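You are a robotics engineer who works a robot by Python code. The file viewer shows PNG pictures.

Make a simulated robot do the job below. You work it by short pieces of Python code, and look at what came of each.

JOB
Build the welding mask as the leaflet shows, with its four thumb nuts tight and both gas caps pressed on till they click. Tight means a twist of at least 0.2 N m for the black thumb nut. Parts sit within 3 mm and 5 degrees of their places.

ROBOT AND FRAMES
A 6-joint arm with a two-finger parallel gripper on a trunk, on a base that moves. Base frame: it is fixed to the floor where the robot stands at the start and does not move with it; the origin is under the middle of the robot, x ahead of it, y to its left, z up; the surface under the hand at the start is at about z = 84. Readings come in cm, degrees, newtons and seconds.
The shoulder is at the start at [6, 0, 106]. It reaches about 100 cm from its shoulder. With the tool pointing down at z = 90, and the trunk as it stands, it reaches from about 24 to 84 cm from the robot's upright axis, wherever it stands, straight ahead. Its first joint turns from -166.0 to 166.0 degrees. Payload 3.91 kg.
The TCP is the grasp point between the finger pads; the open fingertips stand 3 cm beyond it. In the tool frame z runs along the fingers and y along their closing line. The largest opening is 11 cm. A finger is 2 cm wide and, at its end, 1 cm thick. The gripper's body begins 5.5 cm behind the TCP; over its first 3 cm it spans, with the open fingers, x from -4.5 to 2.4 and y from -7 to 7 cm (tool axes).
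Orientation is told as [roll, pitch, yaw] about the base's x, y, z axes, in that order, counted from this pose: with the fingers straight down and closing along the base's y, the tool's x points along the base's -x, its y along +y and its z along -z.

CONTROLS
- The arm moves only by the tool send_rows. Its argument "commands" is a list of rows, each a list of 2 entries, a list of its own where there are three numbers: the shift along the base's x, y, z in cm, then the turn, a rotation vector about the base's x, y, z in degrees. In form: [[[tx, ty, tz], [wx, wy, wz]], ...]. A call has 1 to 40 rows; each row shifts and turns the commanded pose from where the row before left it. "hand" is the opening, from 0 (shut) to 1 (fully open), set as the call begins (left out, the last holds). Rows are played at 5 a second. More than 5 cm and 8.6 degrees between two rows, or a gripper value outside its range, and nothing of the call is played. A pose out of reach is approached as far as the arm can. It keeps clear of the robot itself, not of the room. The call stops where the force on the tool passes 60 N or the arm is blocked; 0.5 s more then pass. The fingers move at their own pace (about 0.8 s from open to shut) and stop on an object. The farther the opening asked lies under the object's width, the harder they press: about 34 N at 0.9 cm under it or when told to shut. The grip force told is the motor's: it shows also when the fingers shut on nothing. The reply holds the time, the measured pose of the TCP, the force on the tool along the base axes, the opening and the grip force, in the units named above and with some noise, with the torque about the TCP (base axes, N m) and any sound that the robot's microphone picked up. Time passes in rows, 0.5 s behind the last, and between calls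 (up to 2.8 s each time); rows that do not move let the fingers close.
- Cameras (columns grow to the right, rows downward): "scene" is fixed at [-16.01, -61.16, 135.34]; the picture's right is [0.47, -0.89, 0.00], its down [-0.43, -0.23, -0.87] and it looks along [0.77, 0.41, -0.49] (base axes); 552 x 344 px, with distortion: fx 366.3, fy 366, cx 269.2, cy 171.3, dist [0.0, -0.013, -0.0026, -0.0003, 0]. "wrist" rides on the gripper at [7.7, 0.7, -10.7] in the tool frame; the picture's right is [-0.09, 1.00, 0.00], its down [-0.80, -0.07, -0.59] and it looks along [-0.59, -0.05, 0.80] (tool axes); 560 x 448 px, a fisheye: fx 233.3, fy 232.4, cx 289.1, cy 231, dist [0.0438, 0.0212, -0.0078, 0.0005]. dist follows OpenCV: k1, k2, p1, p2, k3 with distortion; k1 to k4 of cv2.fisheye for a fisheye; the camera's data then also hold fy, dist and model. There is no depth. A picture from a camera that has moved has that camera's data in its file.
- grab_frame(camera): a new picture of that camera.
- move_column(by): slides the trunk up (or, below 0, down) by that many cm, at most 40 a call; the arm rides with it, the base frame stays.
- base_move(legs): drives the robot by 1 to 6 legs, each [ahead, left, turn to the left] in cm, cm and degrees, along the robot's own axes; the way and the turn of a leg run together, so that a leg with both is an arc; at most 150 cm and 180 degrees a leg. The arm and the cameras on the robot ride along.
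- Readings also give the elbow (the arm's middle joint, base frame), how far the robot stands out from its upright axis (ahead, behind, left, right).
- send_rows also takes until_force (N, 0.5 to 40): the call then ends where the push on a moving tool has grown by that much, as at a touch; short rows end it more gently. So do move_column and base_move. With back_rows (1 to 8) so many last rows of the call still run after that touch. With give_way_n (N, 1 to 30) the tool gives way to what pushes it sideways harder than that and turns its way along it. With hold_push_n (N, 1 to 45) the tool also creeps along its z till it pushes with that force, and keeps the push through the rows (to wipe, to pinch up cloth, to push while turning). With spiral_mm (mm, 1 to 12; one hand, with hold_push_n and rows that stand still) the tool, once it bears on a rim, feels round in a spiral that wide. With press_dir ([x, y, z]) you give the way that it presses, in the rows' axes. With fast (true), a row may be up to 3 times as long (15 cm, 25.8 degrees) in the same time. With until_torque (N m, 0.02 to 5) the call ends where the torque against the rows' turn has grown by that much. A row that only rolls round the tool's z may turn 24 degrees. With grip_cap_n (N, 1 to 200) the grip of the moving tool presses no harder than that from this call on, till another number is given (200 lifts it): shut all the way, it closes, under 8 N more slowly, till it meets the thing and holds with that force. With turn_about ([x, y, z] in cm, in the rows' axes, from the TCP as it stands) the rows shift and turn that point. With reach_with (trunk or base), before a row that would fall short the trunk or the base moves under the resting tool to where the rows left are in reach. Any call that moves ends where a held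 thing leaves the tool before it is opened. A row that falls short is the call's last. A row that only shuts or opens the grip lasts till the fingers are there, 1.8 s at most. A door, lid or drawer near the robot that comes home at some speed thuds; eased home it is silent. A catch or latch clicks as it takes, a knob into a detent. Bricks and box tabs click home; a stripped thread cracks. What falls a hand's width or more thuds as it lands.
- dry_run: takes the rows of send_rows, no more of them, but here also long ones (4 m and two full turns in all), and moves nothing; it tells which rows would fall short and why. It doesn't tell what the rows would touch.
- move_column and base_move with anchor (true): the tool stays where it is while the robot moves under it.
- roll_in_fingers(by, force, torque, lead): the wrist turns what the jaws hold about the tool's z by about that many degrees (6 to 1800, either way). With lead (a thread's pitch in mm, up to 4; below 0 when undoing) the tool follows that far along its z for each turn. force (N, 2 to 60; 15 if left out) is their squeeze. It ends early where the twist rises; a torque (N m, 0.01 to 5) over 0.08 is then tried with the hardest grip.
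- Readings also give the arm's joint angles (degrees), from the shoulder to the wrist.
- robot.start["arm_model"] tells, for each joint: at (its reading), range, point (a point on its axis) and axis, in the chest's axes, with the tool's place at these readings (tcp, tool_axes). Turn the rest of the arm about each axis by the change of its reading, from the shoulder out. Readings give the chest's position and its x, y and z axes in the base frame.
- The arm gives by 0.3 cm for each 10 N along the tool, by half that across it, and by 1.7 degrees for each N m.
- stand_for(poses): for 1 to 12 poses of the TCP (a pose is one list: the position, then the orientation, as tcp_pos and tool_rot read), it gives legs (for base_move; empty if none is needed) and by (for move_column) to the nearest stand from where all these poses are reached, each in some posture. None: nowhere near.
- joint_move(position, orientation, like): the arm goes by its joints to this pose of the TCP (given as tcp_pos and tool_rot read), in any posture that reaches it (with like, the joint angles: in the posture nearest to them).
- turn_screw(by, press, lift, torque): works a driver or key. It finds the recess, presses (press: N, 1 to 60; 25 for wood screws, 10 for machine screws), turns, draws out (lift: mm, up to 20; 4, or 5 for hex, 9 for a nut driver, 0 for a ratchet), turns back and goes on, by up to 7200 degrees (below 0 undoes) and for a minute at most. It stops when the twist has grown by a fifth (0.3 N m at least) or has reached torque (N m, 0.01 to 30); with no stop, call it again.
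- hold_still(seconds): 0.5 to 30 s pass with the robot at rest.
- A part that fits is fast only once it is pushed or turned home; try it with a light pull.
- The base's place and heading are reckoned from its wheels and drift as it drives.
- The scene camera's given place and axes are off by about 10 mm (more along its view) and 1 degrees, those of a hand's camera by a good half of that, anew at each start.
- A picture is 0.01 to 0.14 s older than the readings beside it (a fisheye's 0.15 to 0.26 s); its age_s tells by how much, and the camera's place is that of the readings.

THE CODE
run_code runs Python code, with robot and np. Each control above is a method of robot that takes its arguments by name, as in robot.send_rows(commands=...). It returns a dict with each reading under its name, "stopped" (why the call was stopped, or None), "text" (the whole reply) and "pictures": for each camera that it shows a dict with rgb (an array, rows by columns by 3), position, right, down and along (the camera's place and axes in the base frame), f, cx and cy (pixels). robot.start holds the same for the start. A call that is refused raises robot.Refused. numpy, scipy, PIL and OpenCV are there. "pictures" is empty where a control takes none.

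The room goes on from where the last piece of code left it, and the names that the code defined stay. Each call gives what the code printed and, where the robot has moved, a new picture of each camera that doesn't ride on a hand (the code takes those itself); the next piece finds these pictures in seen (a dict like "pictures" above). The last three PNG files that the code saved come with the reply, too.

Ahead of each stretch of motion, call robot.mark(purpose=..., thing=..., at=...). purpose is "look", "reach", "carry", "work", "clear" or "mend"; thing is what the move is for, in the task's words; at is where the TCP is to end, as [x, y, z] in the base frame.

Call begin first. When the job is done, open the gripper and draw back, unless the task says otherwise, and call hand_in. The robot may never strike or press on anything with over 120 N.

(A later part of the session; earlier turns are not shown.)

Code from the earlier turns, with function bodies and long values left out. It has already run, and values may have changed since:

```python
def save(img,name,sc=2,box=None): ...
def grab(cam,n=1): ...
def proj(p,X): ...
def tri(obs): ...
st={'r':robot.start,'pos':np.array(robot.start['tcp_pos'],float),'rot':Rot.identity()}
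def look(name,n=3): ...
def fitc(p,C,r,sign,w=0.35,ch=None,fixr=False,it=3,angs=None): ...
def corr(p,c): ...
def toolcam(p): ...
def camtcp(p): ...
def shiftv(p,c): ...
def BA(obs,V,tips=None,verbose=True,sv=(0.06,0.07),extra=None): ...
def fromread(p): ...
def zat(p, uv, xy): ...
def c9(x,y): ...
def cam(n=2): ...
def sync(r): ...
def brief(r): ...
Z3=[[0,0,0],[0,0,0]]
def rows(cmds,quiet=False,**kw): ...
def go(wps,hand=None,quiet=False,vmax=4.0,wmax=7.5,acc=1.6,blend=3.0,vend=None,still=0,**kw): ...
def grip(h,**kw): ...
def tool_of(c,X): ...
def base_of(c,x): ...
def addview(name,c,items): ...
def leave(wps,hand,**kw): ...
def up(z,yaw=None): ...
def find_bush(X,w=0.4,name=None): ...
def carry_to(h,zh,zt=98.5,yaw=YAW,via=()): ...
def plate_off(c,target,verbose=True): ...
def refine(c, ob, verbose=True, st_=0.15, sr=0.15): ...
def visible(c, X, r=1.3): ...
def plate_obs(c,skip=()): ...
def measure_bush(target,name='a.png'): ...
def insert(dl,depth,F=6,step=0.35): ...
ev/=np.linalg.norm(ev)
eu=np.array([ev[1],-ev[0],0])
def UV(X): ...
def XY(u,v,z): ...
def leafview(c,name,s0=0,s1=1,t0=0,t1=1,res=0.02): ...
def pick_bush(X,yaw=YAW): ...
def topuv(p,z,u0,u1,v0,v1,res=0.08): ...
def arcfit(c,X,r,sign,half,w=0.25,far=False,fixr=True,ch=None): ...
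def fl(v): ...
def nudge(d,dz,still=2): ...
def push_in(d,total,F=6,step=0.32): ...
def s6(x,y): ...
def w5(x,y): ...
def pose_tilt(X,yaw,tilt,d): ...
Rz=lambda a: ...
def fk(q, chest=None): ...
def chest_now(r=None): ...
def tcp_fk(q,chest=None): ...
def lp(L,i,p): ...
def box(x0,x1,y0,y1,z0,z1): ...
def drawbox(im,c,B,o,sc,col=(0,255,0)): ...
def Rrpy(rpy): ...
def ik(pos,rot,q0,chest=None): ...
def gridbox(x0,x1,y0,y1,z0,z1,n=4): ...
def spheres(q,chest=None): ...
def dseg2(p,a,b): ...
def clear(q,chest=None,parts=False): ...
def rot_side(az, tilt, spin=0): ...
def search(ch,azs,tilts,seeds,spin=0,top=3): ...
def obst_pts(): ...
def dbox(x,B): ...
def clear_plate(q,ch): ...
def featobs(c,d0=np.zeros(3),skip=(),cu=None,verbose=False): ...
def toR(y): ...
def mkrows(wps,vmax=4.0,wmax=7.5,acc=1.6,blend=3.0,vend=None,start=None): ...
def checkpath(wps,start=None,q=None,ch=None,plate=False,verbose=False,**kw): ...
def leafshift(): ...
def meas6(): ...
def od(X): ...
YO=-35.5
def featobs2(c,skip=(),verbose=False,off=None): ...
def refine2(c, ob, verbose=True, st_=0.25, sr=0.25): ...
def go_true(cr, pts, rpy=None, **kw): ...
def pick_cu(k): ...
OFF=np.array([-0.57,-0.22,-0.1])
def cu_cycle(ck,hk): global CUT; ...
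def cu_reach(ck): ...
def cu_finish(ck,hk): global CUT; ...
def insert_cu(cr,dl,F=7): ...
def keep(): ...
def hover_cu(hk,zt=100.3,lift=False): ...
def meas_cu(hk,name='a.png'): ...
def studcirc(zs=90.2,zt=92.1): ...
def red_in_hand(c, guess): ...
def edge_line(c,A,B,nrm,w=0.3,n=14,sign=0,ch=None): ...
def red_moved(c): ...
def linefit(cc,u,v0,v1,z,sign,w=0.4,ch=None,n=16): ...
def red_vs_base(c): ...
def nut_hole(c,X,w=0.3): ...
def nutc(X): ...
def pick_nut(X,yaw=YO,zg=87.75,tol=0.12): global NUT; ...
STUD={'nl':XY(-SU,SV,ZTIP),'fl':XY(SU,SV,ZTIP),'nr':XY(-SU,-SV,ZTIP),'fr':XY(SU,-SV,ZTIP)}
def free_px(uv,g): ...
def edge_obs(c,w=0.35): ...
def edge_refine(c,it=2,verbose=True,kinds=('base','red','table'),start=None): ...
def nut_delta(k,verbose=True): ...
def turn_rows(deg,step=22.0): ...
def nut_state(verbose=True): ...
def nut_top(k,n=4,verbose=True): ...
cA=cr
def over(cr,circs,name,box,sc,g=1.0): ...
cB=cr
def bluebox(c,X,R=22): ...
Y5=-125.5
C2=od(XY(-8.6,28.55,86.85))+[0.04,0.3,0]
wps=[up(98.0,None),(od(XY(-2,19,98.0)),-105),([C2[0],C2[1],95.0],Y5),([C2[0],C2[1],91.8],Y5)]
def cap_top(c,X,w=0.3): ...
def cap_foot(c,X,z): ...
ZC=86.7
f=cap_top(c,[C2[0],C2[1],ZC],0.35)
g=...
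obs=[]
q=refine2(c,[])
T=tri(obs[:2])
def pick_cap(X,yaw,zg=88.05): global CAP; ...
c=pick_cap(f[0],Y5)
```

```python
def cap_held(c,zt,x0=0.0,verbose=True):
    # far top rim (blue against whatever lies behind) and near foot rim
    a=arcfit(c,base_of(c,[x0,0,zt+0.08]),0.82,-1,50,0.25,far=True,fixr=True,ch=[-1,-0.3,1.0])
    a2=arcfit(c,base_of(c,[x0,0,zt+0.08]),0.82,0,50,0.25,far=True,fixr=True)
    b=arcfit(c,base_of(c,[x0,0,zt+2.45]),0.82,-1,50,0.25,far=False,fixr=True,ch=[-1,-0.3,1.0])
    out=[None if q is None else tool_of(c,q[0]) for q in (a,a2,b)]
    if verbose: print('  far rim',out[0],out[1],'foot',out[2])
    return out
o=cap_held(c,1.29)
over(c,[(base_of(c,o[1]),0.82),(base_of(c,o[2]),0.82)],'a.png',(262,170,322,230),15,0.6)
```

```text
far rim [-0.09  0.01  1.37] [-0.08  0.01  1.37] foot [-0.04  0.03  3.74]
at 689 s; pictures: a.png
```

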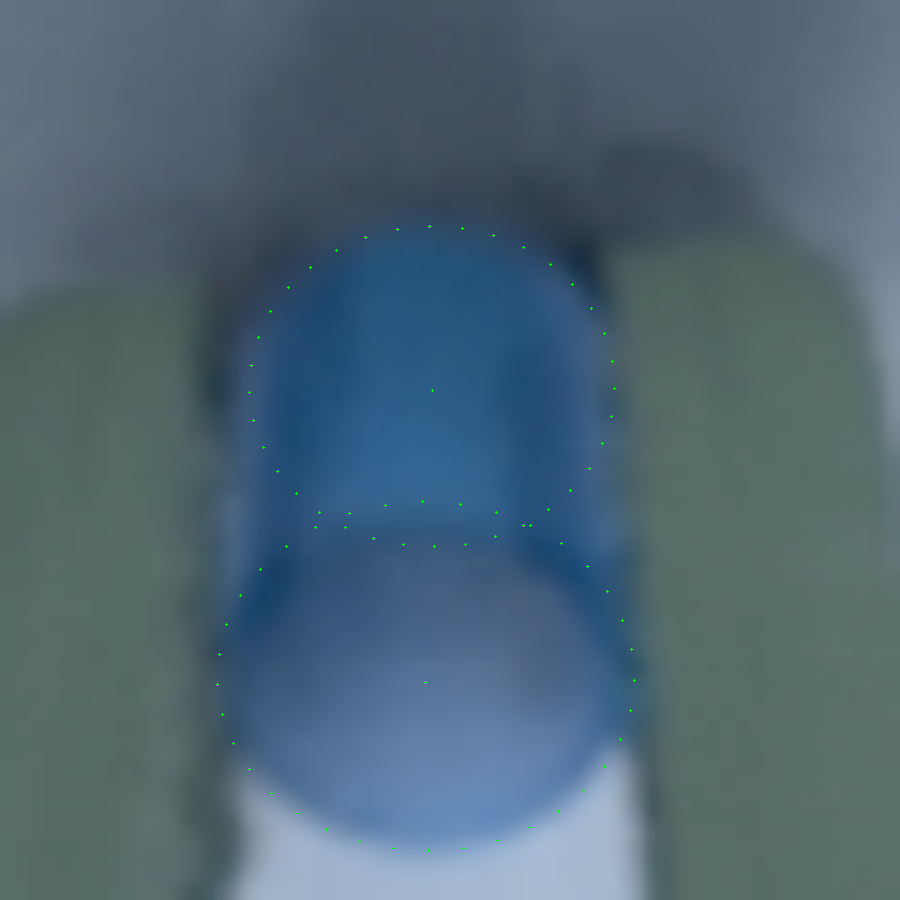

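```python
CAPB=np.array([-0.06,0.01,3.74]); ZT_=1.29
NIP={'l':XY(0,12.18,90.2),'r':XY(0,-12.19,90.2)}
OFF=OFF+np.array([0.04,0.3,0])
k='l'; So=od(NIP[k])+[0,0,0]
robot.mark(purpose="carry",thing="blue gas cap",at=fl([So[0],So[1],92.6]))
wps=[up(94.0),(So*[1,1,0]+[0,0,97.0]+3*ev,Y5),([So[0],So[1],96.6],Y5),([So[0],So[1],95.4],Y5)]
r=go(wps,blend=3.0,vend=0.8,still=3)
c=cam(5); cr=edge_refine(c,kinds=('base',))
o=cap_held(cr,ZT_,CAPB[0]); dl=NIP[k]-base_of(cr,CAPB); print(UV(cr['tcp']),dl,dl@eu,dl@ev,cr['rpy'])
over(cr,[(NIP[k],0.24),(NIP[k]-[0,0,1.3],0.85),(base_of(cr,CAPB),0.82)],'a.png',(262,150,322,230),12,0.7); save(cr['rgb'],'w.png',2)
```

```text
t 692.1 tcp [59.14 -5.16 95.62] [  -0.    -0.1 -125.4] F [0.1, 0.0, 0.2] M [0.02, 0.0, 0.0] gap 1.54 grip 33.4 stopped None
   ['mean force: [-0.19, 0.11, -0.12]']
  fix [-0.09 -0.04 -0.07  0.01  0.01  0.03] {('base', -1, 0): (4, 0.0), ('base', 1, 0): (4, 0.01), ('base', 0, 1): (13, -0.0)}
  far rim [-0.07  0.    1.37] [-0.06  0.01  1.37] foot [-0.05  0.03  3.74]
[ 0.01 11.93 95.65] [ 0.16  0.27 -1.71] -0.021090115540035734 0.31344681386432327 [  -0.02   -0.12 -124.89]
at 692 s; pictures: scene, a.png, w.png
```

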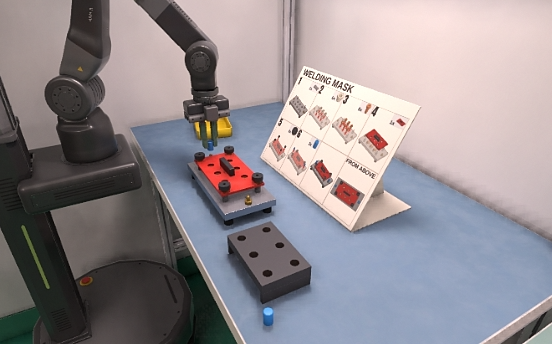

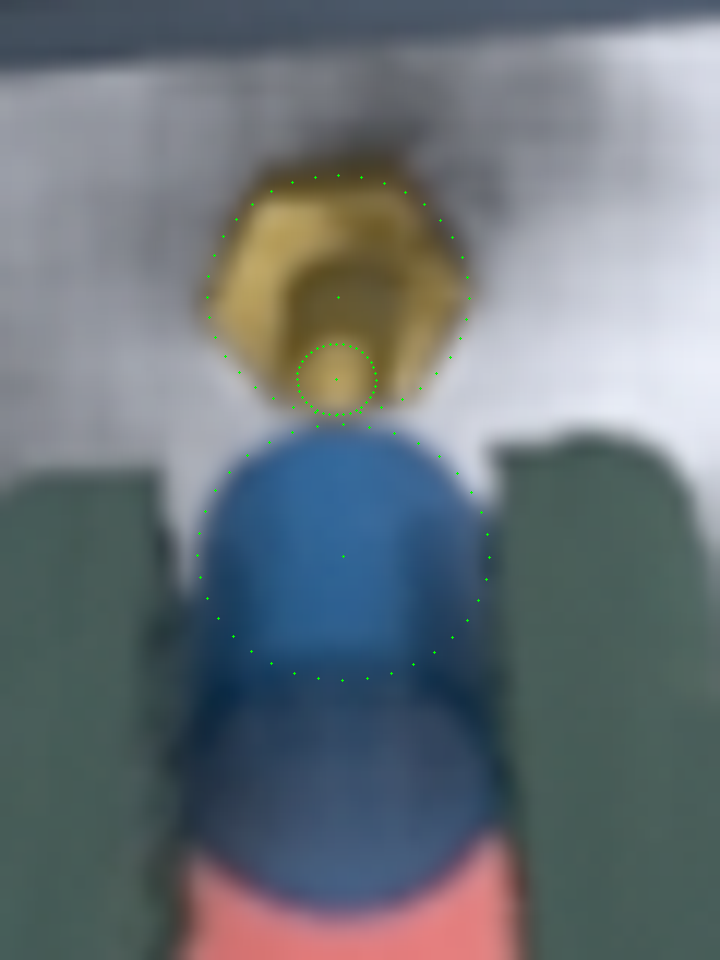

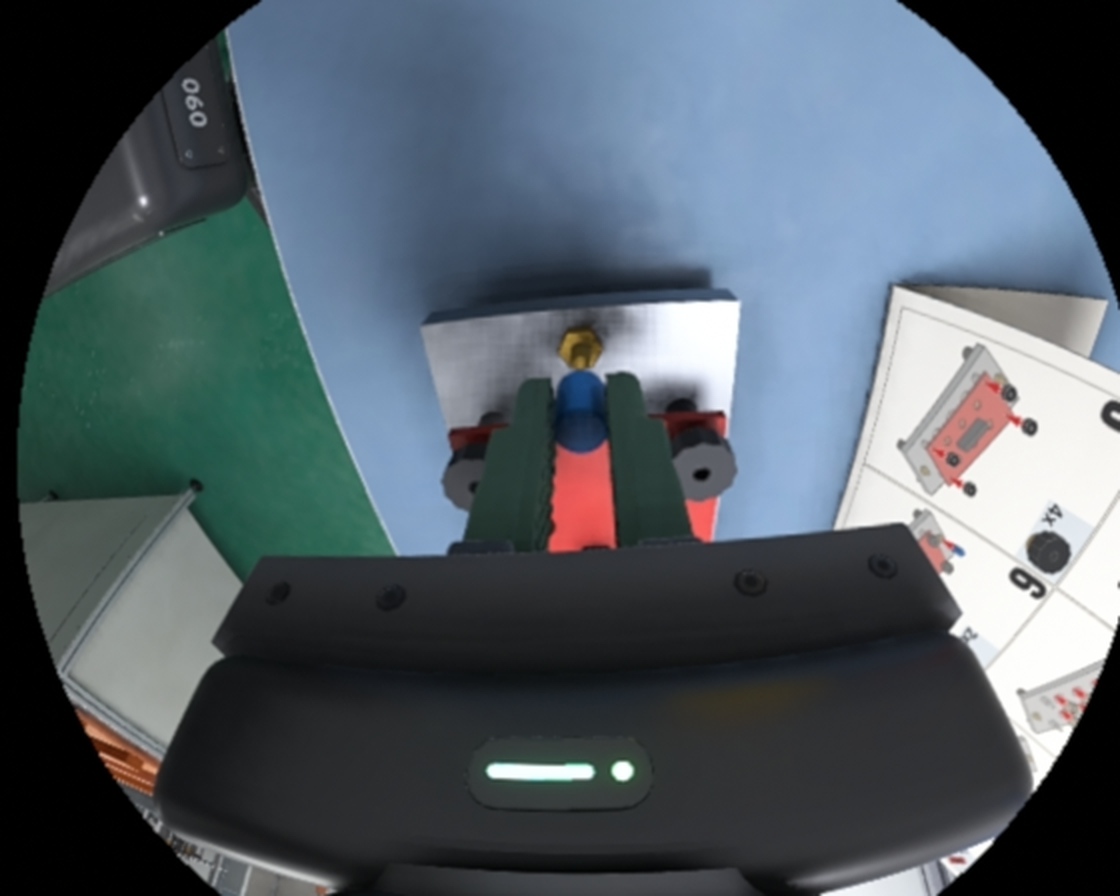

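```python
r=go_true(cr,[cr['tcp']+dl*[1,1,.4],cr['tcp']+dl+[0,0,.35]],[0,0,-125.0],still=3)
c=cam(4); cr=edge_refine(c,kinds=('base',)); dl=NIP[k]-base_of(cr,CAPB); print(UV(cr['tcp']),dl,dl@eu,dl@ev,cr['rpy'])
assert np.hypot(*dl[:2])<0.25
z0=st['pos'][2]
r=rows([[fl([dl[0],dl[1],-0.08]),[0,0,0]]]+[[[0,0,-0.22],[0,0,0]]]*8,until_force=6); print(z0-st['pos'][2])
c=cam(4); cr=edge_refine(c,kinds=('base',)); o=cap_held(cr,ZT_,CAPB[0]); print('cap foot',UV(base_of(cr,CAPB)))
over(cr,[(NIP[k]-[0,0,1.3],0.85),(base_of(cr,CAPB),0.82)],'a.png',(262,150,322,230),12,0.7)
```

```text
t 693.2 tcp [59.46 -4.81 94.27] [  -0.    -0.  -125.4] F [-0.3, 0.7, -0.5] M [0.0, -0.02, 0.0] gap 1.54 grip 33.0 stopped None
   ['mean force: [0.08, -0.07, -0.28]']
  fix [-0.16 -0.08 -0.02 -0.01 -0.01 -0.04] {('base', -1, 0): (5, 0.0), ('base', 1, 0): (5, 0.0), ('base', 0, 1): (13, -0.0)}
[ 0.05 12.32 94.35] [-0.09 -0.03 -0.41] -0.056016165411252226 -0.07583139246953165 [  -0.01   -0.05 -124.95]
t 695.6 tcp [59.44 -4.82 92.8 ] [   0.1    0.1 -125.5] F [2.0, 0.4, -2.0] M [0.01, -0.02, -0.03] gap 1.54 grip 33.7 stopped stopped in row 9: the force on the tool changed by as much as was asked; the commanded pose now lies on the row's line, as far along as the tool got
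   ['heard: snap', "stopped in row 9: the force on the tool changed by as much as was asked; the commanded pose now lies on the row's line, as far along as the tool got"]
1.464432327604797
  fix [-0.2  -0.07  0.03 -0.    0.    0.  ] {('base', -1, 0): (5, 0.0), ('base', 1, 0): (5, -0.0), ('base', 0, 1): (12, 0.0)}
  far rim [-0.1   0.01  1.37] [-0.08  0.01  1.37] foot [-0.05  0.04  3.74]
cap foot [ 0.   12.23 89.19]
at 696 s; pictures: scene, a.png
```

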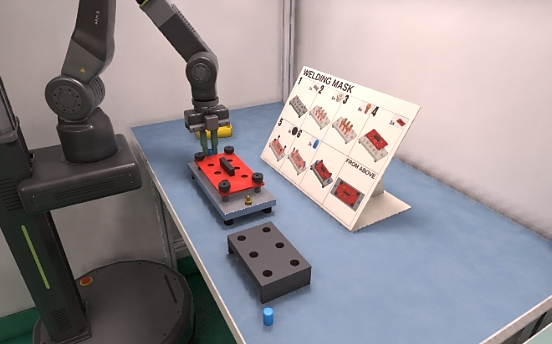

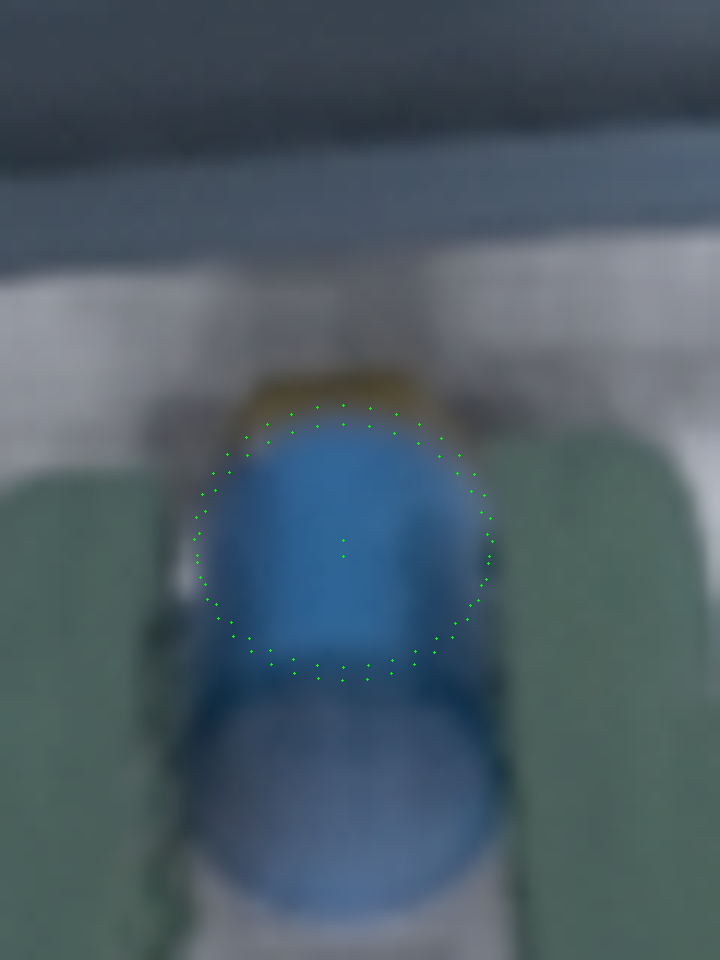

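```python
robot.mark(purpose="work",thing="blue gas cap",at=fl(st['pos']-[0,0,0.2]))
z0=st['pos'][2]
r=rows([[[0,0,-0.12],[0,0,0]]]*5,until_force=12); print('down',z0-st['pos'][2])
r=robot.hold_still(seconds=0.5); sync(r); brief(r)
```

```text
t 697.1 tcp [59.45 -4.82 92.79] [  -0.1    0.  -125.5] F [1.5, 2.3, 1.7] M [0.08, 0.05, -0.04] gap 1.54 grip 33.3 stopped stopped in row 5: the force on the tool changed by as much as was asked; the commanded pose now lies on the row's line, as far along as the tool got
   ["stopped in row 5: the force on the tool changed by as much as was asked; the commanded pose now lies on the row's line, as far along as the tool got"]
down 0.007863949357798106
t 697.6 tcp [59.45 -4.82 92.8 ] [  -0.     0.1 -125.4] F [2.9, 3.6, 1.1] M [0.02, 0.0, -0.01] gap 1.54 grip 33.2 stopped None
   ['mean force: [1.99, 2.95, 1.63]']
at 698 s; pictures: scene
```

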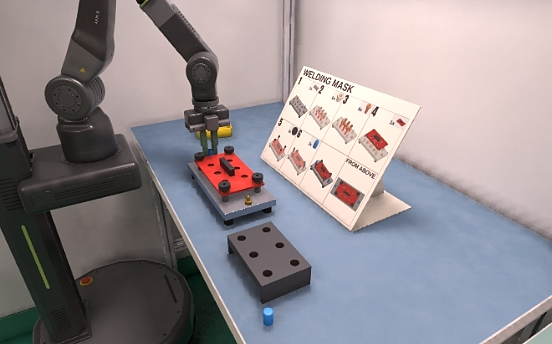

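```python
z0=st['pos'][2]
r=rows([[[0,0,0.1],[0,0,0]]]*5,until_force=6); print('up',st['pos'][2]-z0)
c=cam(4); cr=edge_refine(c,kinds=('base',)); o=cap_held(cr,ZT_,CAPB[0]); print('cap foot',UV(base_of(cr,CAPB)))
# plan the way to the other cap
C1=od(XY(-9.75,-40.0,86.8))
wps=[up(98.4,None),(od(XY(-5,-14,98.4)),Y5),([C1[0],C1[1],96.0],Y5),([C1[0],C1[1],92.2],Y5)]
checkpath(wps,blend=3.0,vend=1.0); checkpath(wps[:3]+[([C1[0],C1[1],88.0],Y5)],blend=3.0,vend=1.0)
```

```text
t 698.8 tcp [59.18 -4.98 92.92] [   0.    -0.1 -125.5] F [0.2, 0.1, 2.4] M [0.0, -0.02, -0.02] gap 1.54 grip 32.8 stopped stopped in row 3: the force on the tool changed by as much as was asked; the commanded pose now lies on the row's line, as far along as the tool got
   ['heard: pop', "stopped in row 3: the force on the tool changed by as much as was asked; the commanded pose now lies on the row's line, as far along as the tool got"]
up 0.11661739048845732
  fix [0.02 0.08 0.02 0.   0.   0.02] {('base', -1, 0): (5, 0.0), ('base', 1, 0): (5, -0.01), ('base', 0, 1): (13, 0.0)}
  far rim [-0.1   0.01  1.37] [-0.09  0.    1.37] foot [-0.06 -0.    3.74]
cap foot [-0.02 12.2  89.29]
19 rows; end q [71. 76.  0. 20.  0. 84. 20.] max dq 11.1 clearances: {}
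every row is in reach
20 rows; end q [71. 78.  0. 22.  0. 80. 20.] max dq 12.2 clearances: {}
every row is in reach
at 699 s; pictures: scene
```

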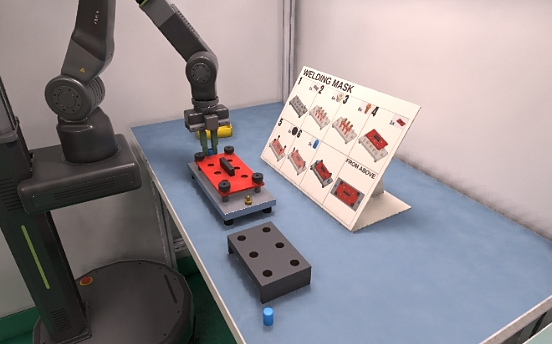

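```python
robot.mark(purpose="mend",thing="blue gas cap",at=fl(st['pos']-[0,0,0.12]))
r=rows([[[0,0,0.4],[0,0,0]],[[0,0,0.5],[0,0,0]],[[0,0,0.3],[0,0,0]]]+[Z3]*3)
c=cam(4); cr=edge_refine(c,kinds=('base',)); o=cap_held(cr,ZT_,CAPB[0]); dl=NIP[k]-base_of(cr,CAPB); print('cap foot',UV(base_of(cr,CAPB)),dl)
assert np.hypot(*dl[:2])<0.25
z0=st['pos'][2]
r=rows([[fl([dl[0],dl[1],-0.08]),[0,0,0]]]+[[[0,0,-0.2],[0,0,0]]]*10,until_force=14); print(z0-st['pos'][2])
c=cam(4); cr=edge_refine(c,kinds=('base',)); o=cap_held(cr,ZT_,CAPB[0]); print('cap foot',UV(base_of(cr,CAPB)))
```

```text
t 700.1 tcp [59.35 -4.92 94.03] [  -0.    -0.  -125.5] F [0.2, 0.8, -1.3] M [0.01, -0.02, -0.03] gap 1.54 grip 32.4 stopped None
   ['mean force: [-0.01, 0.31, -0.07]']
  fix [-0.17  0.   -0.02 -0.   -0.   -0.02] {('base', -1, 0): (5, -0.0), ('base', 1, 0): (5, 0.0), ('base', 0, 1): (13, -0.0)}
  far rim [-0.19  0.06  1.37] [-0.25  0.1   1.37] foot [-0.02  0.07  3.74]
cap foot [-0.04 12.17 90.37] [ 0.04 -0.02 -0.17]
t 702.6 tcp [59.4  -4.92 92.94] [  -0.    -0.1 -125.6] F [0.4, 2.3, 1.9] M [0.06, 0.0, -0.02] gap 1.54 grip 33.7 stopped stopped in row 10: the force on the tool changed by as much as was asked; the commanded pose now lies on the row's line, as far along as the tool got
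   ['heard: snap', "stopped in row 10: the force on the tool changed by as much as was asked; the commanded pose now lies on the row's line, as far along as the tool got"]
1.0917760965881769
  fix [-0.14  0.03 -0.11  0.    0.01  0.02] {('base', -1, 0): (5, 0.0), ('base', 1, 0): (5, -0.0), ('base', 0, 1): (12, 0.0)}
  far rim [-0.1   0.01  1.37] [-0.1   0.    1.37] foot [-0.05  0.03  3.74]
cap foot [ 0.01 12.23 89.19]
at 703 s; pictures: scene
```

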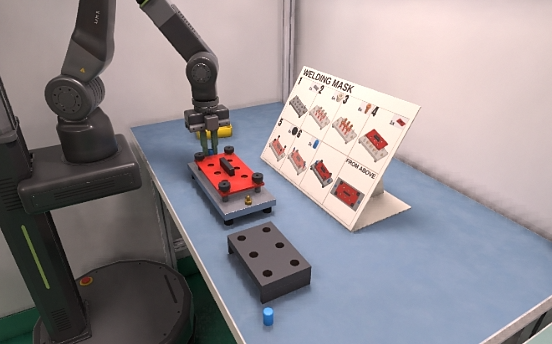

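```python
robot.mark(purpose="work",thing="blue gas cap",at=fl(st['pos']))
z0=st['pos'][2]
r=rows([[[0,0,0.055],[0,0,0]]]*2+[Z3]*3); print('up',st['pos'][2]-z0)
c=cam(4); cr=edge_refine(c,kinds=('base',)); o=cap_held(cr,ZT_,CAPB[0]); print('cap foot',UV(base_of(cr,CAPB)))
```

```text
t 703.6 tcp [59.32 -4.8  92.88] [   0.2    0.  -125.4] F [3.2, 2.0, -4.3] M [0.02, -0.09, -0.02] gap 1.54 grip 32.6 stopped None
   ['mean force: [3.02, 1.9, -4.6]']
up -0.05675258974022768
  fix [-0.08 -0.08 -0.05 -0.   -0.   -0.  ] {('base', -1, 0): (5, 0.0), ('base', 1, 0): (5, 0.0), ('base', 0, 1): (12, 0.0)}
  far rim [-0.1   0.01  1.37] [-0.09  0.01  1.37] foot [-0.05  0.03  3.74]
cap foot [ 0.01 12.23 89.19]
at 704 s; pictures: scene
```

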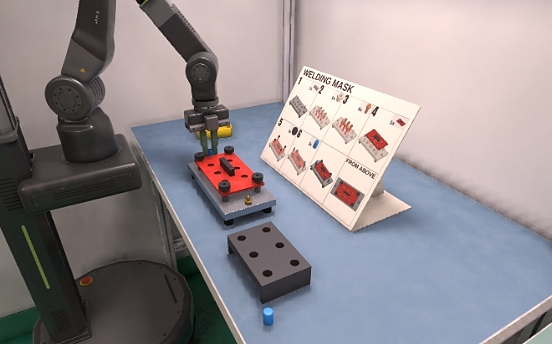

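```python
robot.mark(purpose="clear",thing="blue gas cap",at=fl(st['pos']+[0,0,5]))
r=rows([[[0,0,-0.1],[0,0,0]],Z3,Z3],hand=0.3)
assert r['finger_gap']>2.2 and 'pop' not in r['text']
robot.mark(purpose="reach",thing="blue gas cap",at=fl([C1[0],C1[1],88.05]))
wps=[up(98.4,None),(od(XY(-5,-14,98.4)),Y5),([C1[0],C1[1],96.0],Y5),([C1[0],C1[1],92.2],Y5)]
r=go(wps,blend=3.0,vend=0.9,still=3)
c=cam(5); c6h=c
f=cap_top(c,[C1[0],C1[1],ZC],0.45); print(UV(f[0]),f[1:3],tool_of(c,f[0]))
over(c,[(f[0],f[1]),(f[0]-[0,0,2.45],0.85)],'a.png',bluebox(c,C1,28),16); save(c['rgb'],'w.png',2)
```

```text
t 704.9 tcp [59.29 -4.78 92.99] [   0.     0.1 -125.4] F [0.2, -0.1, -0.4] M [0.02, 0.0, -0.01] gap 3.33 grip 0.0 stopped None
   ['mean force: [0.47, 0.85, -0.48]']
t 709.4 tcp [ 20.89 -41.78  92.25] [   0.     0.2 -125.4] F [0.5, -0.1, 0.8] M [0.0, -0.03, -0.01] gap 3.33 grip 0.0 stopped None
   ['mean force: [-0.31, 0.29, -0.22]']
[-10.39 -40.63  86.7 ] (np.float64(0.7712556099301231), np.float64(0.008656071082049133)) [-0.45  0.21  5.55]
at 709 s; pictures: scene, a.png, w.png
```

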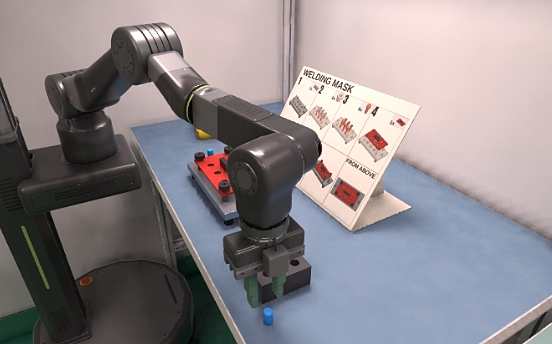

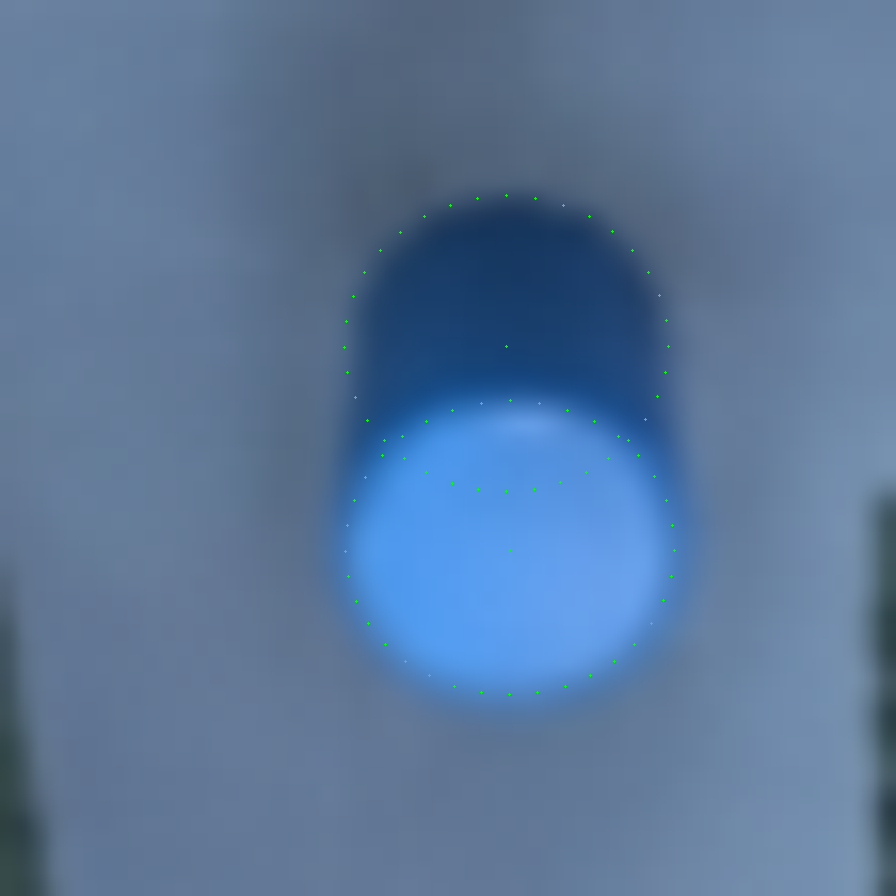

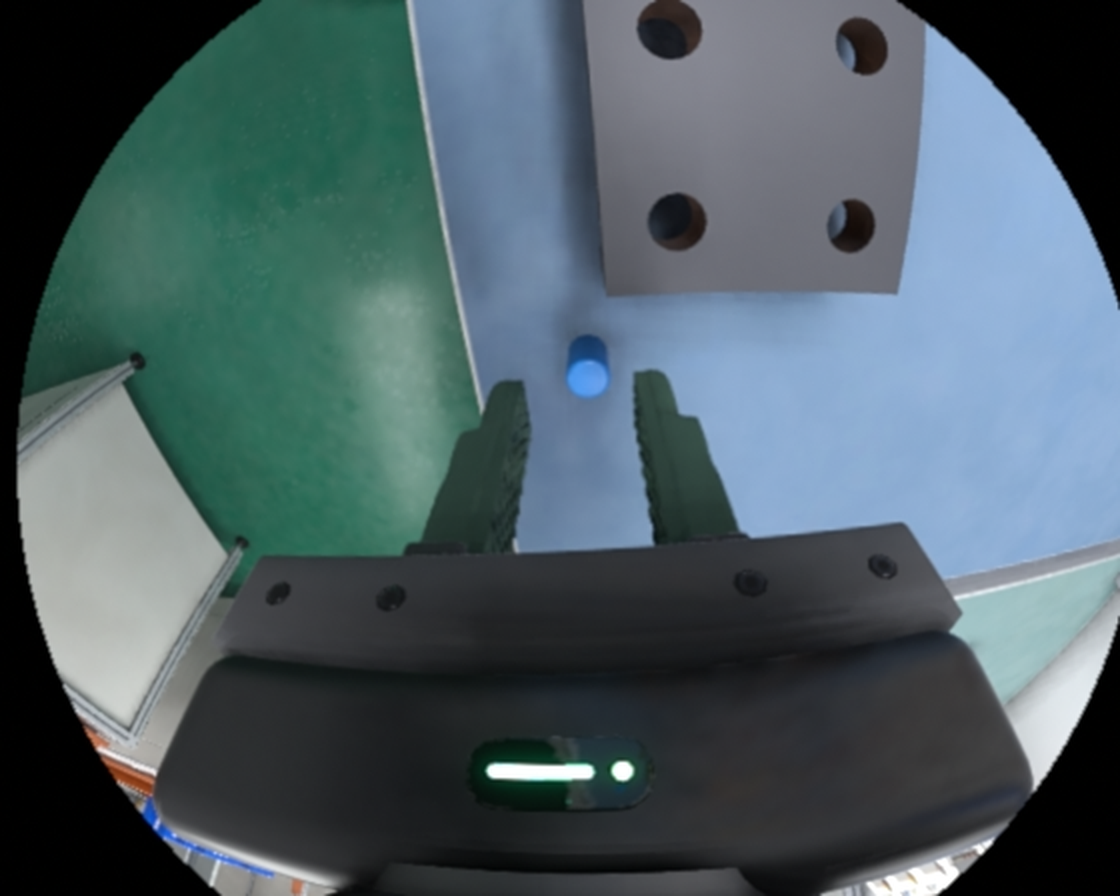

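```python
X=f[0].copy()
rw,_,_=mkrows([([X[0],X[1],89.65],Y5),([X[0],X[1],88.05],Y5)],1.5,7.5,1.6,3.0,0.6)
d=robot.dry_run(commands=rw)['text']; print(d); assert 'every row' in d
go([([X[0],X[1],89.65],Y5),([X[0],X[1],88.05],Y5)],vmax=1.5,vend=0.6,still=3)
c=cam(3); f=cap_top(c,[X[0],X[1],ZC],0.3); t=tool_of(c,f[0]); print('cap in tool',t,f[1:3]); o=cap_held(c,t[2],t[0])
if abs(t[0])>0.25 or abs(t[1])>0.25:
    d=(f[0]-c['tcp'])*[1,1,0]; rows([[fl(d),[0,0,0]]],quiet=True)
r=grip(0.05); assert 1.3<r['finger_gap']<1.9
c=cam(5); ZT_=c['tcp'][2]-ZC; o=cap_held(c,ZT_,0.0); print(ZT_)
over(c,[(base_of(c,o[0]),0.82),(base_of(c,o[2]),0.82)],'a.png',(262,170,322,230),15,0.6)
```

```text
every row is in reach
t 711.1 tcp [ 20.85 -42.35  88.08] [   0.1    0.  -125.4] F [-0.7, -0.5, -0.1] M [-0.01, 0.01, 0.01] gap 3.33 grip 0.0 stopped None
   ['mean force: [-0.26, 0.39, -0.25]']
cap in tool [-0.03 -0.03  1.38] (np.float64(0.75302882129157), np.float64(0.01878266067952461))
  far rim [-0.1  -0.03  1.46] [ 0.02 -0.03  1.46] foot [-0.   -0.04  3.83]
t 711.9 tcp [ 20.92 -42.4   87.93] [  -0.    -0.2 -125.8] F [0.1, 0.4, 0.4] M [-0.04, -0.04, 0.03] gap 1.56 grip 33.8 stopped None
   ['mean force: [-0.22, -0.02, -0.04]']
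  far rim [-0.1   0.02  1.31] [-0.1   0.03  1.31] foot [ 0.03 -0.01  3.68]
1.2270769404063344
at 712 s; pictures: scene, a.png
```

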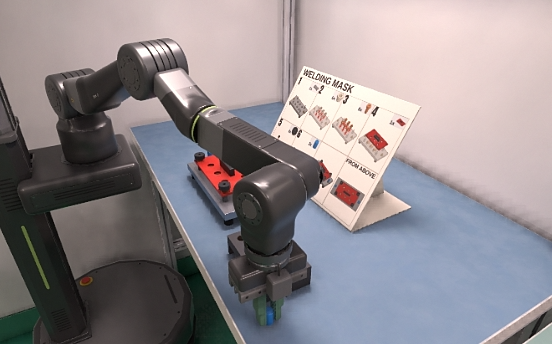

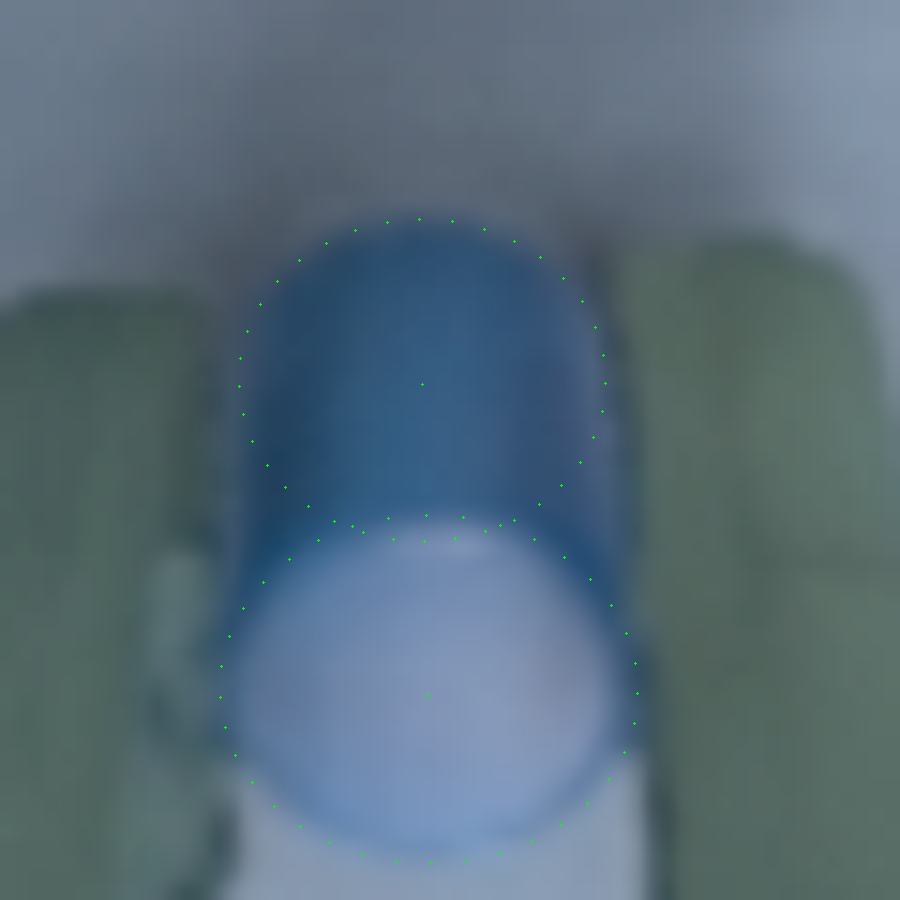

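```python
CAPB=np.array([0.0,0.0,3.69])
k='r'; So=od(NIP[k])+[0.12,0.03,0]
robot.mark(purpose="carry",thing="blue gas cap",at=fl([So[0],So[1],92.8]))
wps=[up(96.0),(So*[1,1,0]+[0,0,97.0]-3*ev,Y5),([So[0],So[1],96.6],Y5),([So[0],So[1],95.2],Y5)]
r=go(wps,blend=3.0,vend=0.8,still=3)
c=cam(5); cr=edge_refine(c,kinds=('base',))
o=cap_held(cr,ZT_,CAPB[0]); dl=NIP[k]-base_of(cr,CAPB); print(UV(cr['tcp']),dl,dl@eu,dl@ev,cr['rpy'])
over(cr,[(NIP[k],0.24),(NIP[k]-[0,0,1.2],0.85),(base_of(cr,CAPB),0.82)],'a.png',(262,150,322,230),12,0.7); save(cr['rgb'],'w.png',2)
for s_ in('nr','fr'):
    f=fitc(cr,[STUD[s_][0],STUD[s_][1],92.72],0.3,1,0.2); print(s_,UV(f[0]),f[1:3])
```

```text
t 715.2 tcp [ 45.1  -24.68  95.16] [   0.     0.1 -125.3] F [0.4, -0.1, 0.6] M [0.02, 0.02, -0.03] gap 1.56 grip 34.0 stopped None
   ['mean force: [0.24, 0.0, -0.32]']
  fix [-0.05  0.21 -0.02  0.   -0.   -0.02] {('base', -1, 0): (2, -0.0), ('base', 0, -1): (5, 0.0), ('base', 1, 0): (2, 0.0)}
  far rim [-0.08  0.01  1.31] [-0.07  0.02  1.31] foot [0.03 0.03 3.68]
[ -0.17 -11.89  95.24] [-0.04 -0.35 -1.35] 0.17162264439666675 -0.31175784599786927 [   0.02    0.15 -124.87]
nr [-4.12 -8.62 92.72] (np.float64(0.3150501798286516), np.float64(0.0065648199769867965))
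fr [ 4.18 -8.61 92.72] (np.float64(0.319597420792488), np.float64(0.006844197583832701))
at 715 s; pictures: scene, a.png, w.png
```

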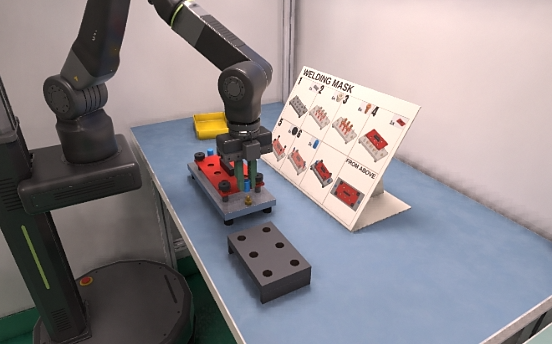

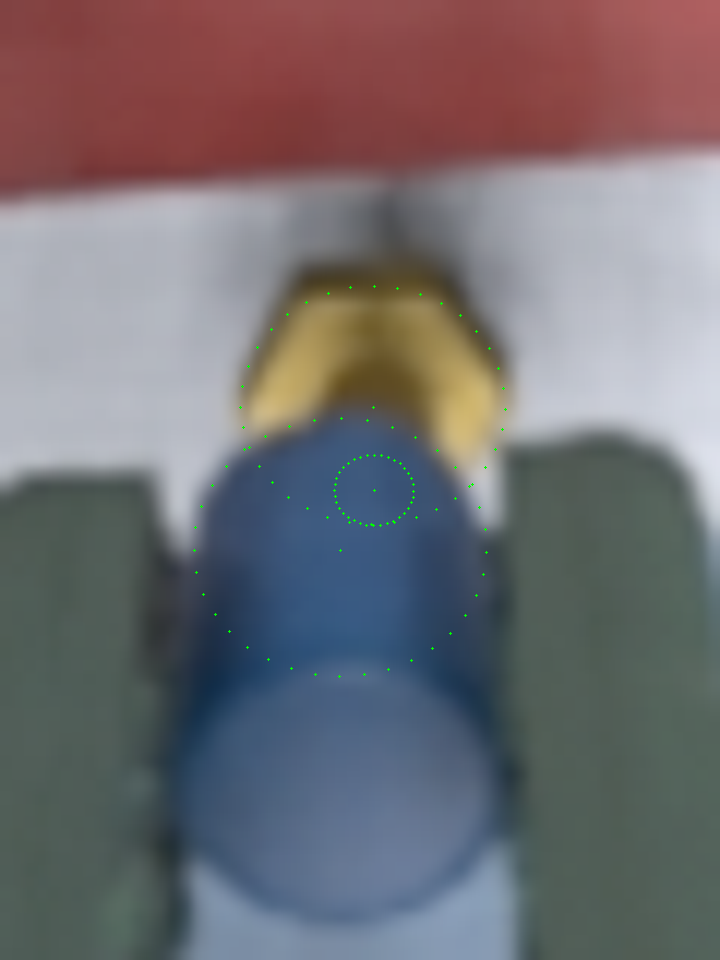

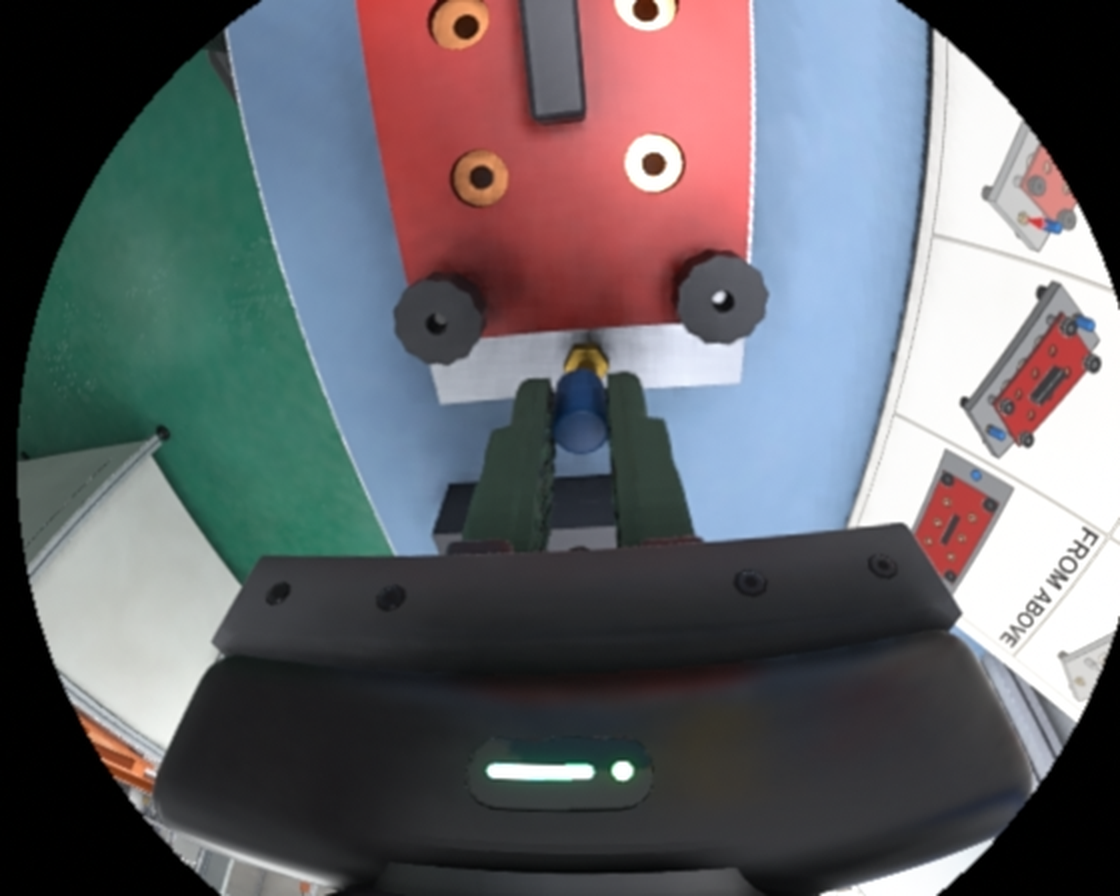

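```python
r=go_true(cr,[cr['tcp']+dl*[1,1,.4],cr['tcp']+dl+[0,0,.35]],[0,0,-125.0],still=3)
c=cam(4); cr=edge_refine(c,kinds=('base',)); dl=NIP[k]-base_of(cr,CAPB); print(UV(cr['tcp']),dl,dl@eu,dl@ev,cr['rpy'])
assert np.hypot(*dl[:2])<0.25
robot.mark(purpose="work",thing="blue gas cap",at=fl(st['pos']+dl-[0,0,1.0]))
z0=st['pos'][2]
r=rows([[fl([dl[0],dl[1],-0.08]),[0,0,0]]]+[[[0,0,-0.2],[0,0,0]]]*11,until_force=14); print(z0-st['pos'][2])
c=cam(4); cr=edge_refine(c,kinds=('base',)); o=cap_held(cr,ZT_,CAPB[0]); print('cap foot',UV(base_of(cr,CAPB)))
over(cr,[(NIP[k]-[0,0,1.2],0.85),(base_of(cr,CAPB),0.82)],'a.png',(262,150,322,230),12,0.7)
```

```text
t 716.3 tcp [ 44.97 -24.93  94.17] [   0.1    0.1 -125.4] F [0.3, 0.0, -0.6] M [0.01, 0.01, 0.02] gap 1.56 grip 34.1 stopped None
   ['mean force: [0.04, 0.01, -0.1]']
  fix [-0.04  0.12 -0.02  0.01  0.01  0.01] {('base', -1, 0): (2, -0.0), ('base', 0, -1): (5, 0.0), ('base', 1, 0): (2, 0.0)}
[ -0.08 -12.24  94.25] [ 0.09 -0.01 -0.36] 0.07710821617250457 0.0403584338844303 [   0.07    0.14 -124.85]
t 719.5 tcp [ 45.05 -25.1   92.57] [   0.     0.1 -125.3] F [-3.3, 1.4, 1.3] M [-0.06, 0.05, -0.01] gap 1.56 grip 33.9 stopped stopped in row 12: the force on the tool changed by as much as was asked; the commanded pose now lies on the row's line, as far along as the tool got
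   ['heard: snap', "stopped in row 12: the force on the tool changed by as much as was asked; the commanded pose now lies on the row's line, as far along as the tool got"]
1.6054171489439284
  fix [-0.06  0.22 -0.02 -0.01 -0.01 -0.03] {('base', -1, 0): (1, -0.01), ('base', 0, -1): (5, 0.01), ('base', 1, 0): (2, 0.0)}
  far rim [-0.08  0.    1.31] [-0.07  0.02  1.31] foot [ 0.02 -0.    3.68]
cap foot [  0.02 -12.26  88.96]
at 719 s; pictures: scene, a.png
```

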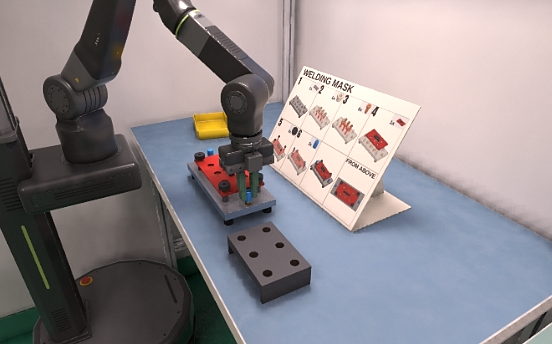

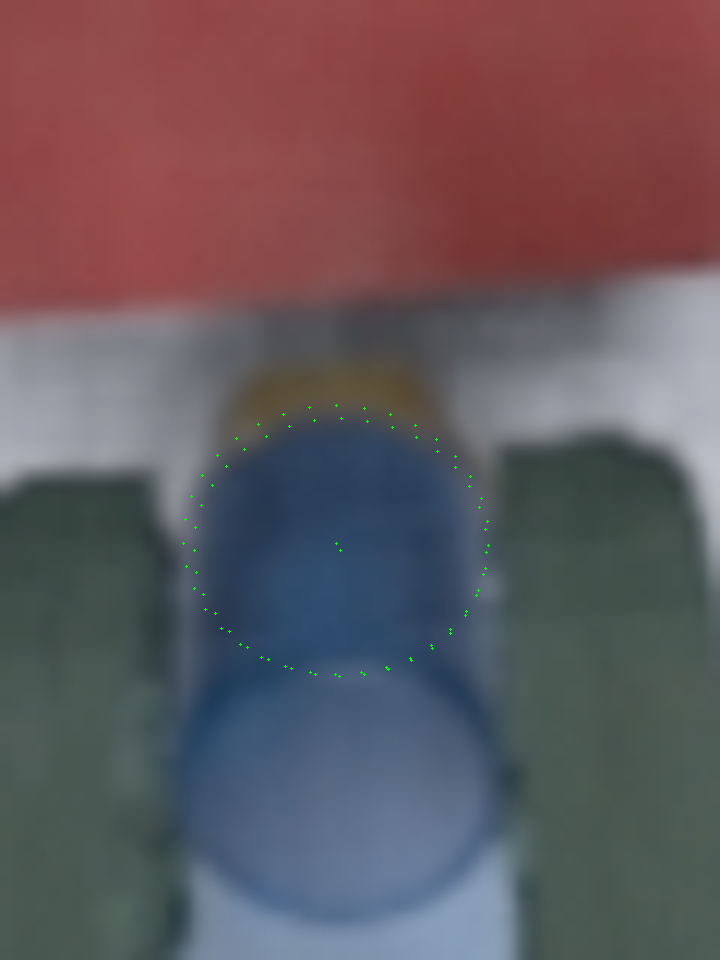

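```python
z0=st['pos'][2]
r=rows([[[0,0,0.045],[0,0,0]]]*2+[Z3]*3); print('up',st['pos'][2]-z0)
c=cam(4); cr=edge_refine(c,kinds=('base',)); o=cap_held(cr,ZT_,CAPB[0]); print('cap foot',UV(base_of(cr,CAPB)))
```

```text
t 720.5 tcp [ 45.06 -25.1   92.57] [   0.     0.1 -125.3] F [-2.9, 1.2, 0.2] M [-0.03, 0.0, -0.01] gap 1.56 grip 33.8 stopped None
   ['mean force: [-3.01, 1.07, -0.19]']
up 0.007172116791679173
  fix [-0.07  0.22 -0.01 -0.01 -0.01 -0.03] {('base', -1, 0): (1, -0.01), ('base', 0, -1): (5, 0.01), ('base', 1, 0): (2, -0.0)}
  far rim [-0.08  0.    1.31] [-0.07  0.01  1.31] foot [ 0.02 -0.01  3.68]
cap foot [  0.02 -12.25  88.97]
at 721 s; pictures: scene
```

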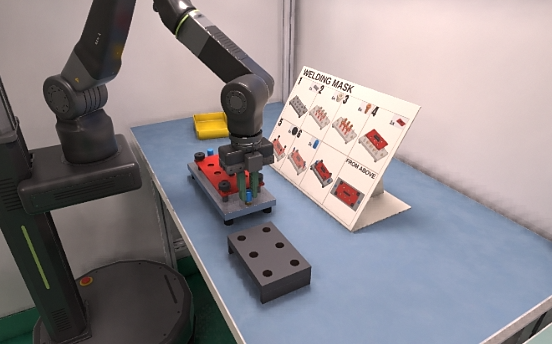

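```python
r=rows([[[0,0,0.04],[0,0,0]]]*2+[Z3]*3); print('up',st['pos'][2]-z0)
c=cam(4); cr=edge_refine(c,kinds=('base',)); o=cap_held(cr,ZT_,CAPB[0]); print('cap foot',UV(base_of(cr,CAPB)))
```

```text
t 721.6 tcp [ 45.06 -25.1   92.57] [   0.     0.1 -125.3] F [-3.8, -0.4, -2.7] M [-0.07, 0.04, -0.01] gap 1.56 grip 34.2 stopped None
   ['mean force: [-3.01, 0.5, -2.8]']
up 0.006342255052331325
  fix [-0.07  0.22 -0.02 -0.01 -0.01 -0.04] {('base', -1, 0): (1, -0.01), ('base', 0, -1): (5, 0.01), ('base', 1, 0): (2, 0.0)}
  far rim [-0.08  0.01  1.31] [-0.07  0.01  1.31] foot [ 0.02 -0.01  3.68]
cap foot [  0.01 -12.26  88.96]
at 722 s; pictures: scene
```

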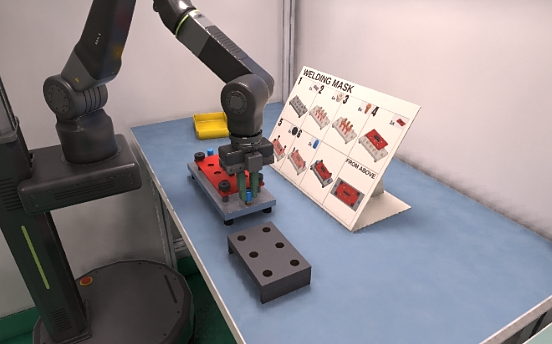

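```python
E=od(XY(-3,0,108))
robot.mark(purpose="clear",thing="welding mask",at=fl(E))
r=rows([[[0,0,-0.08],[0,0,0]],Z3,Z3],hand=0.3)
assert r['finger_gap']>2.2 and 'pop' not in r['text']
wps=[up(99.5,None),(E,YO)]
checkpath(wps,blend=3.0,vend=1.0)
r=go(wps,blend=3.0,vend=1.0,still=3,hand=0.45)
c=cam(10); cF=edge_refine(c,kinds=('base',))
save(c['rgb'],'w.png',2); save(c['rgb'],'a.png',5,box=(180,90,400,210))
s=grab('scene',12); save(s['rgb'],'s.png',8,box=(175,135,295,235))
```

```text
t 723.5 tcp [ 45.16 -25.2   92.68] [   0.1    0.1 -125.3] F [0.2, -0.1, -0.8] M [0.0, 0.01, 0.0] gap 3.31 grip 0.0 stopped None
   ['mean force: [0.13, -0.05, 0.13]']
17 rows; end q [ 44.  21.   0.  93.  -0.  66. -43.] max dq 6.6 clearances: {}
every row is in reach
t 727.5 tcp [ 49.64 -13.2  107.97] [ -0.1  -0.2 -35.7] F [-0.7, -0.4, 0.5] M [0.04, 0.03, 0.0] gap 4.96 grip 0.0 stopped None
   ['mean force: [0.32, 0.29, 0.17]']
  fix [ 0.1   0.21 -0.19  0.02 -0.03 -0.02] {('base', -1, 0): (27, -0.0), ('base', 0, -1): (12, 0.02), ('base', 1, 0): (2, 0.0), ('base', 0, 1): (12, 0.01)}
at 728 s; pictures: scene, w.png, a.png, s.png
```

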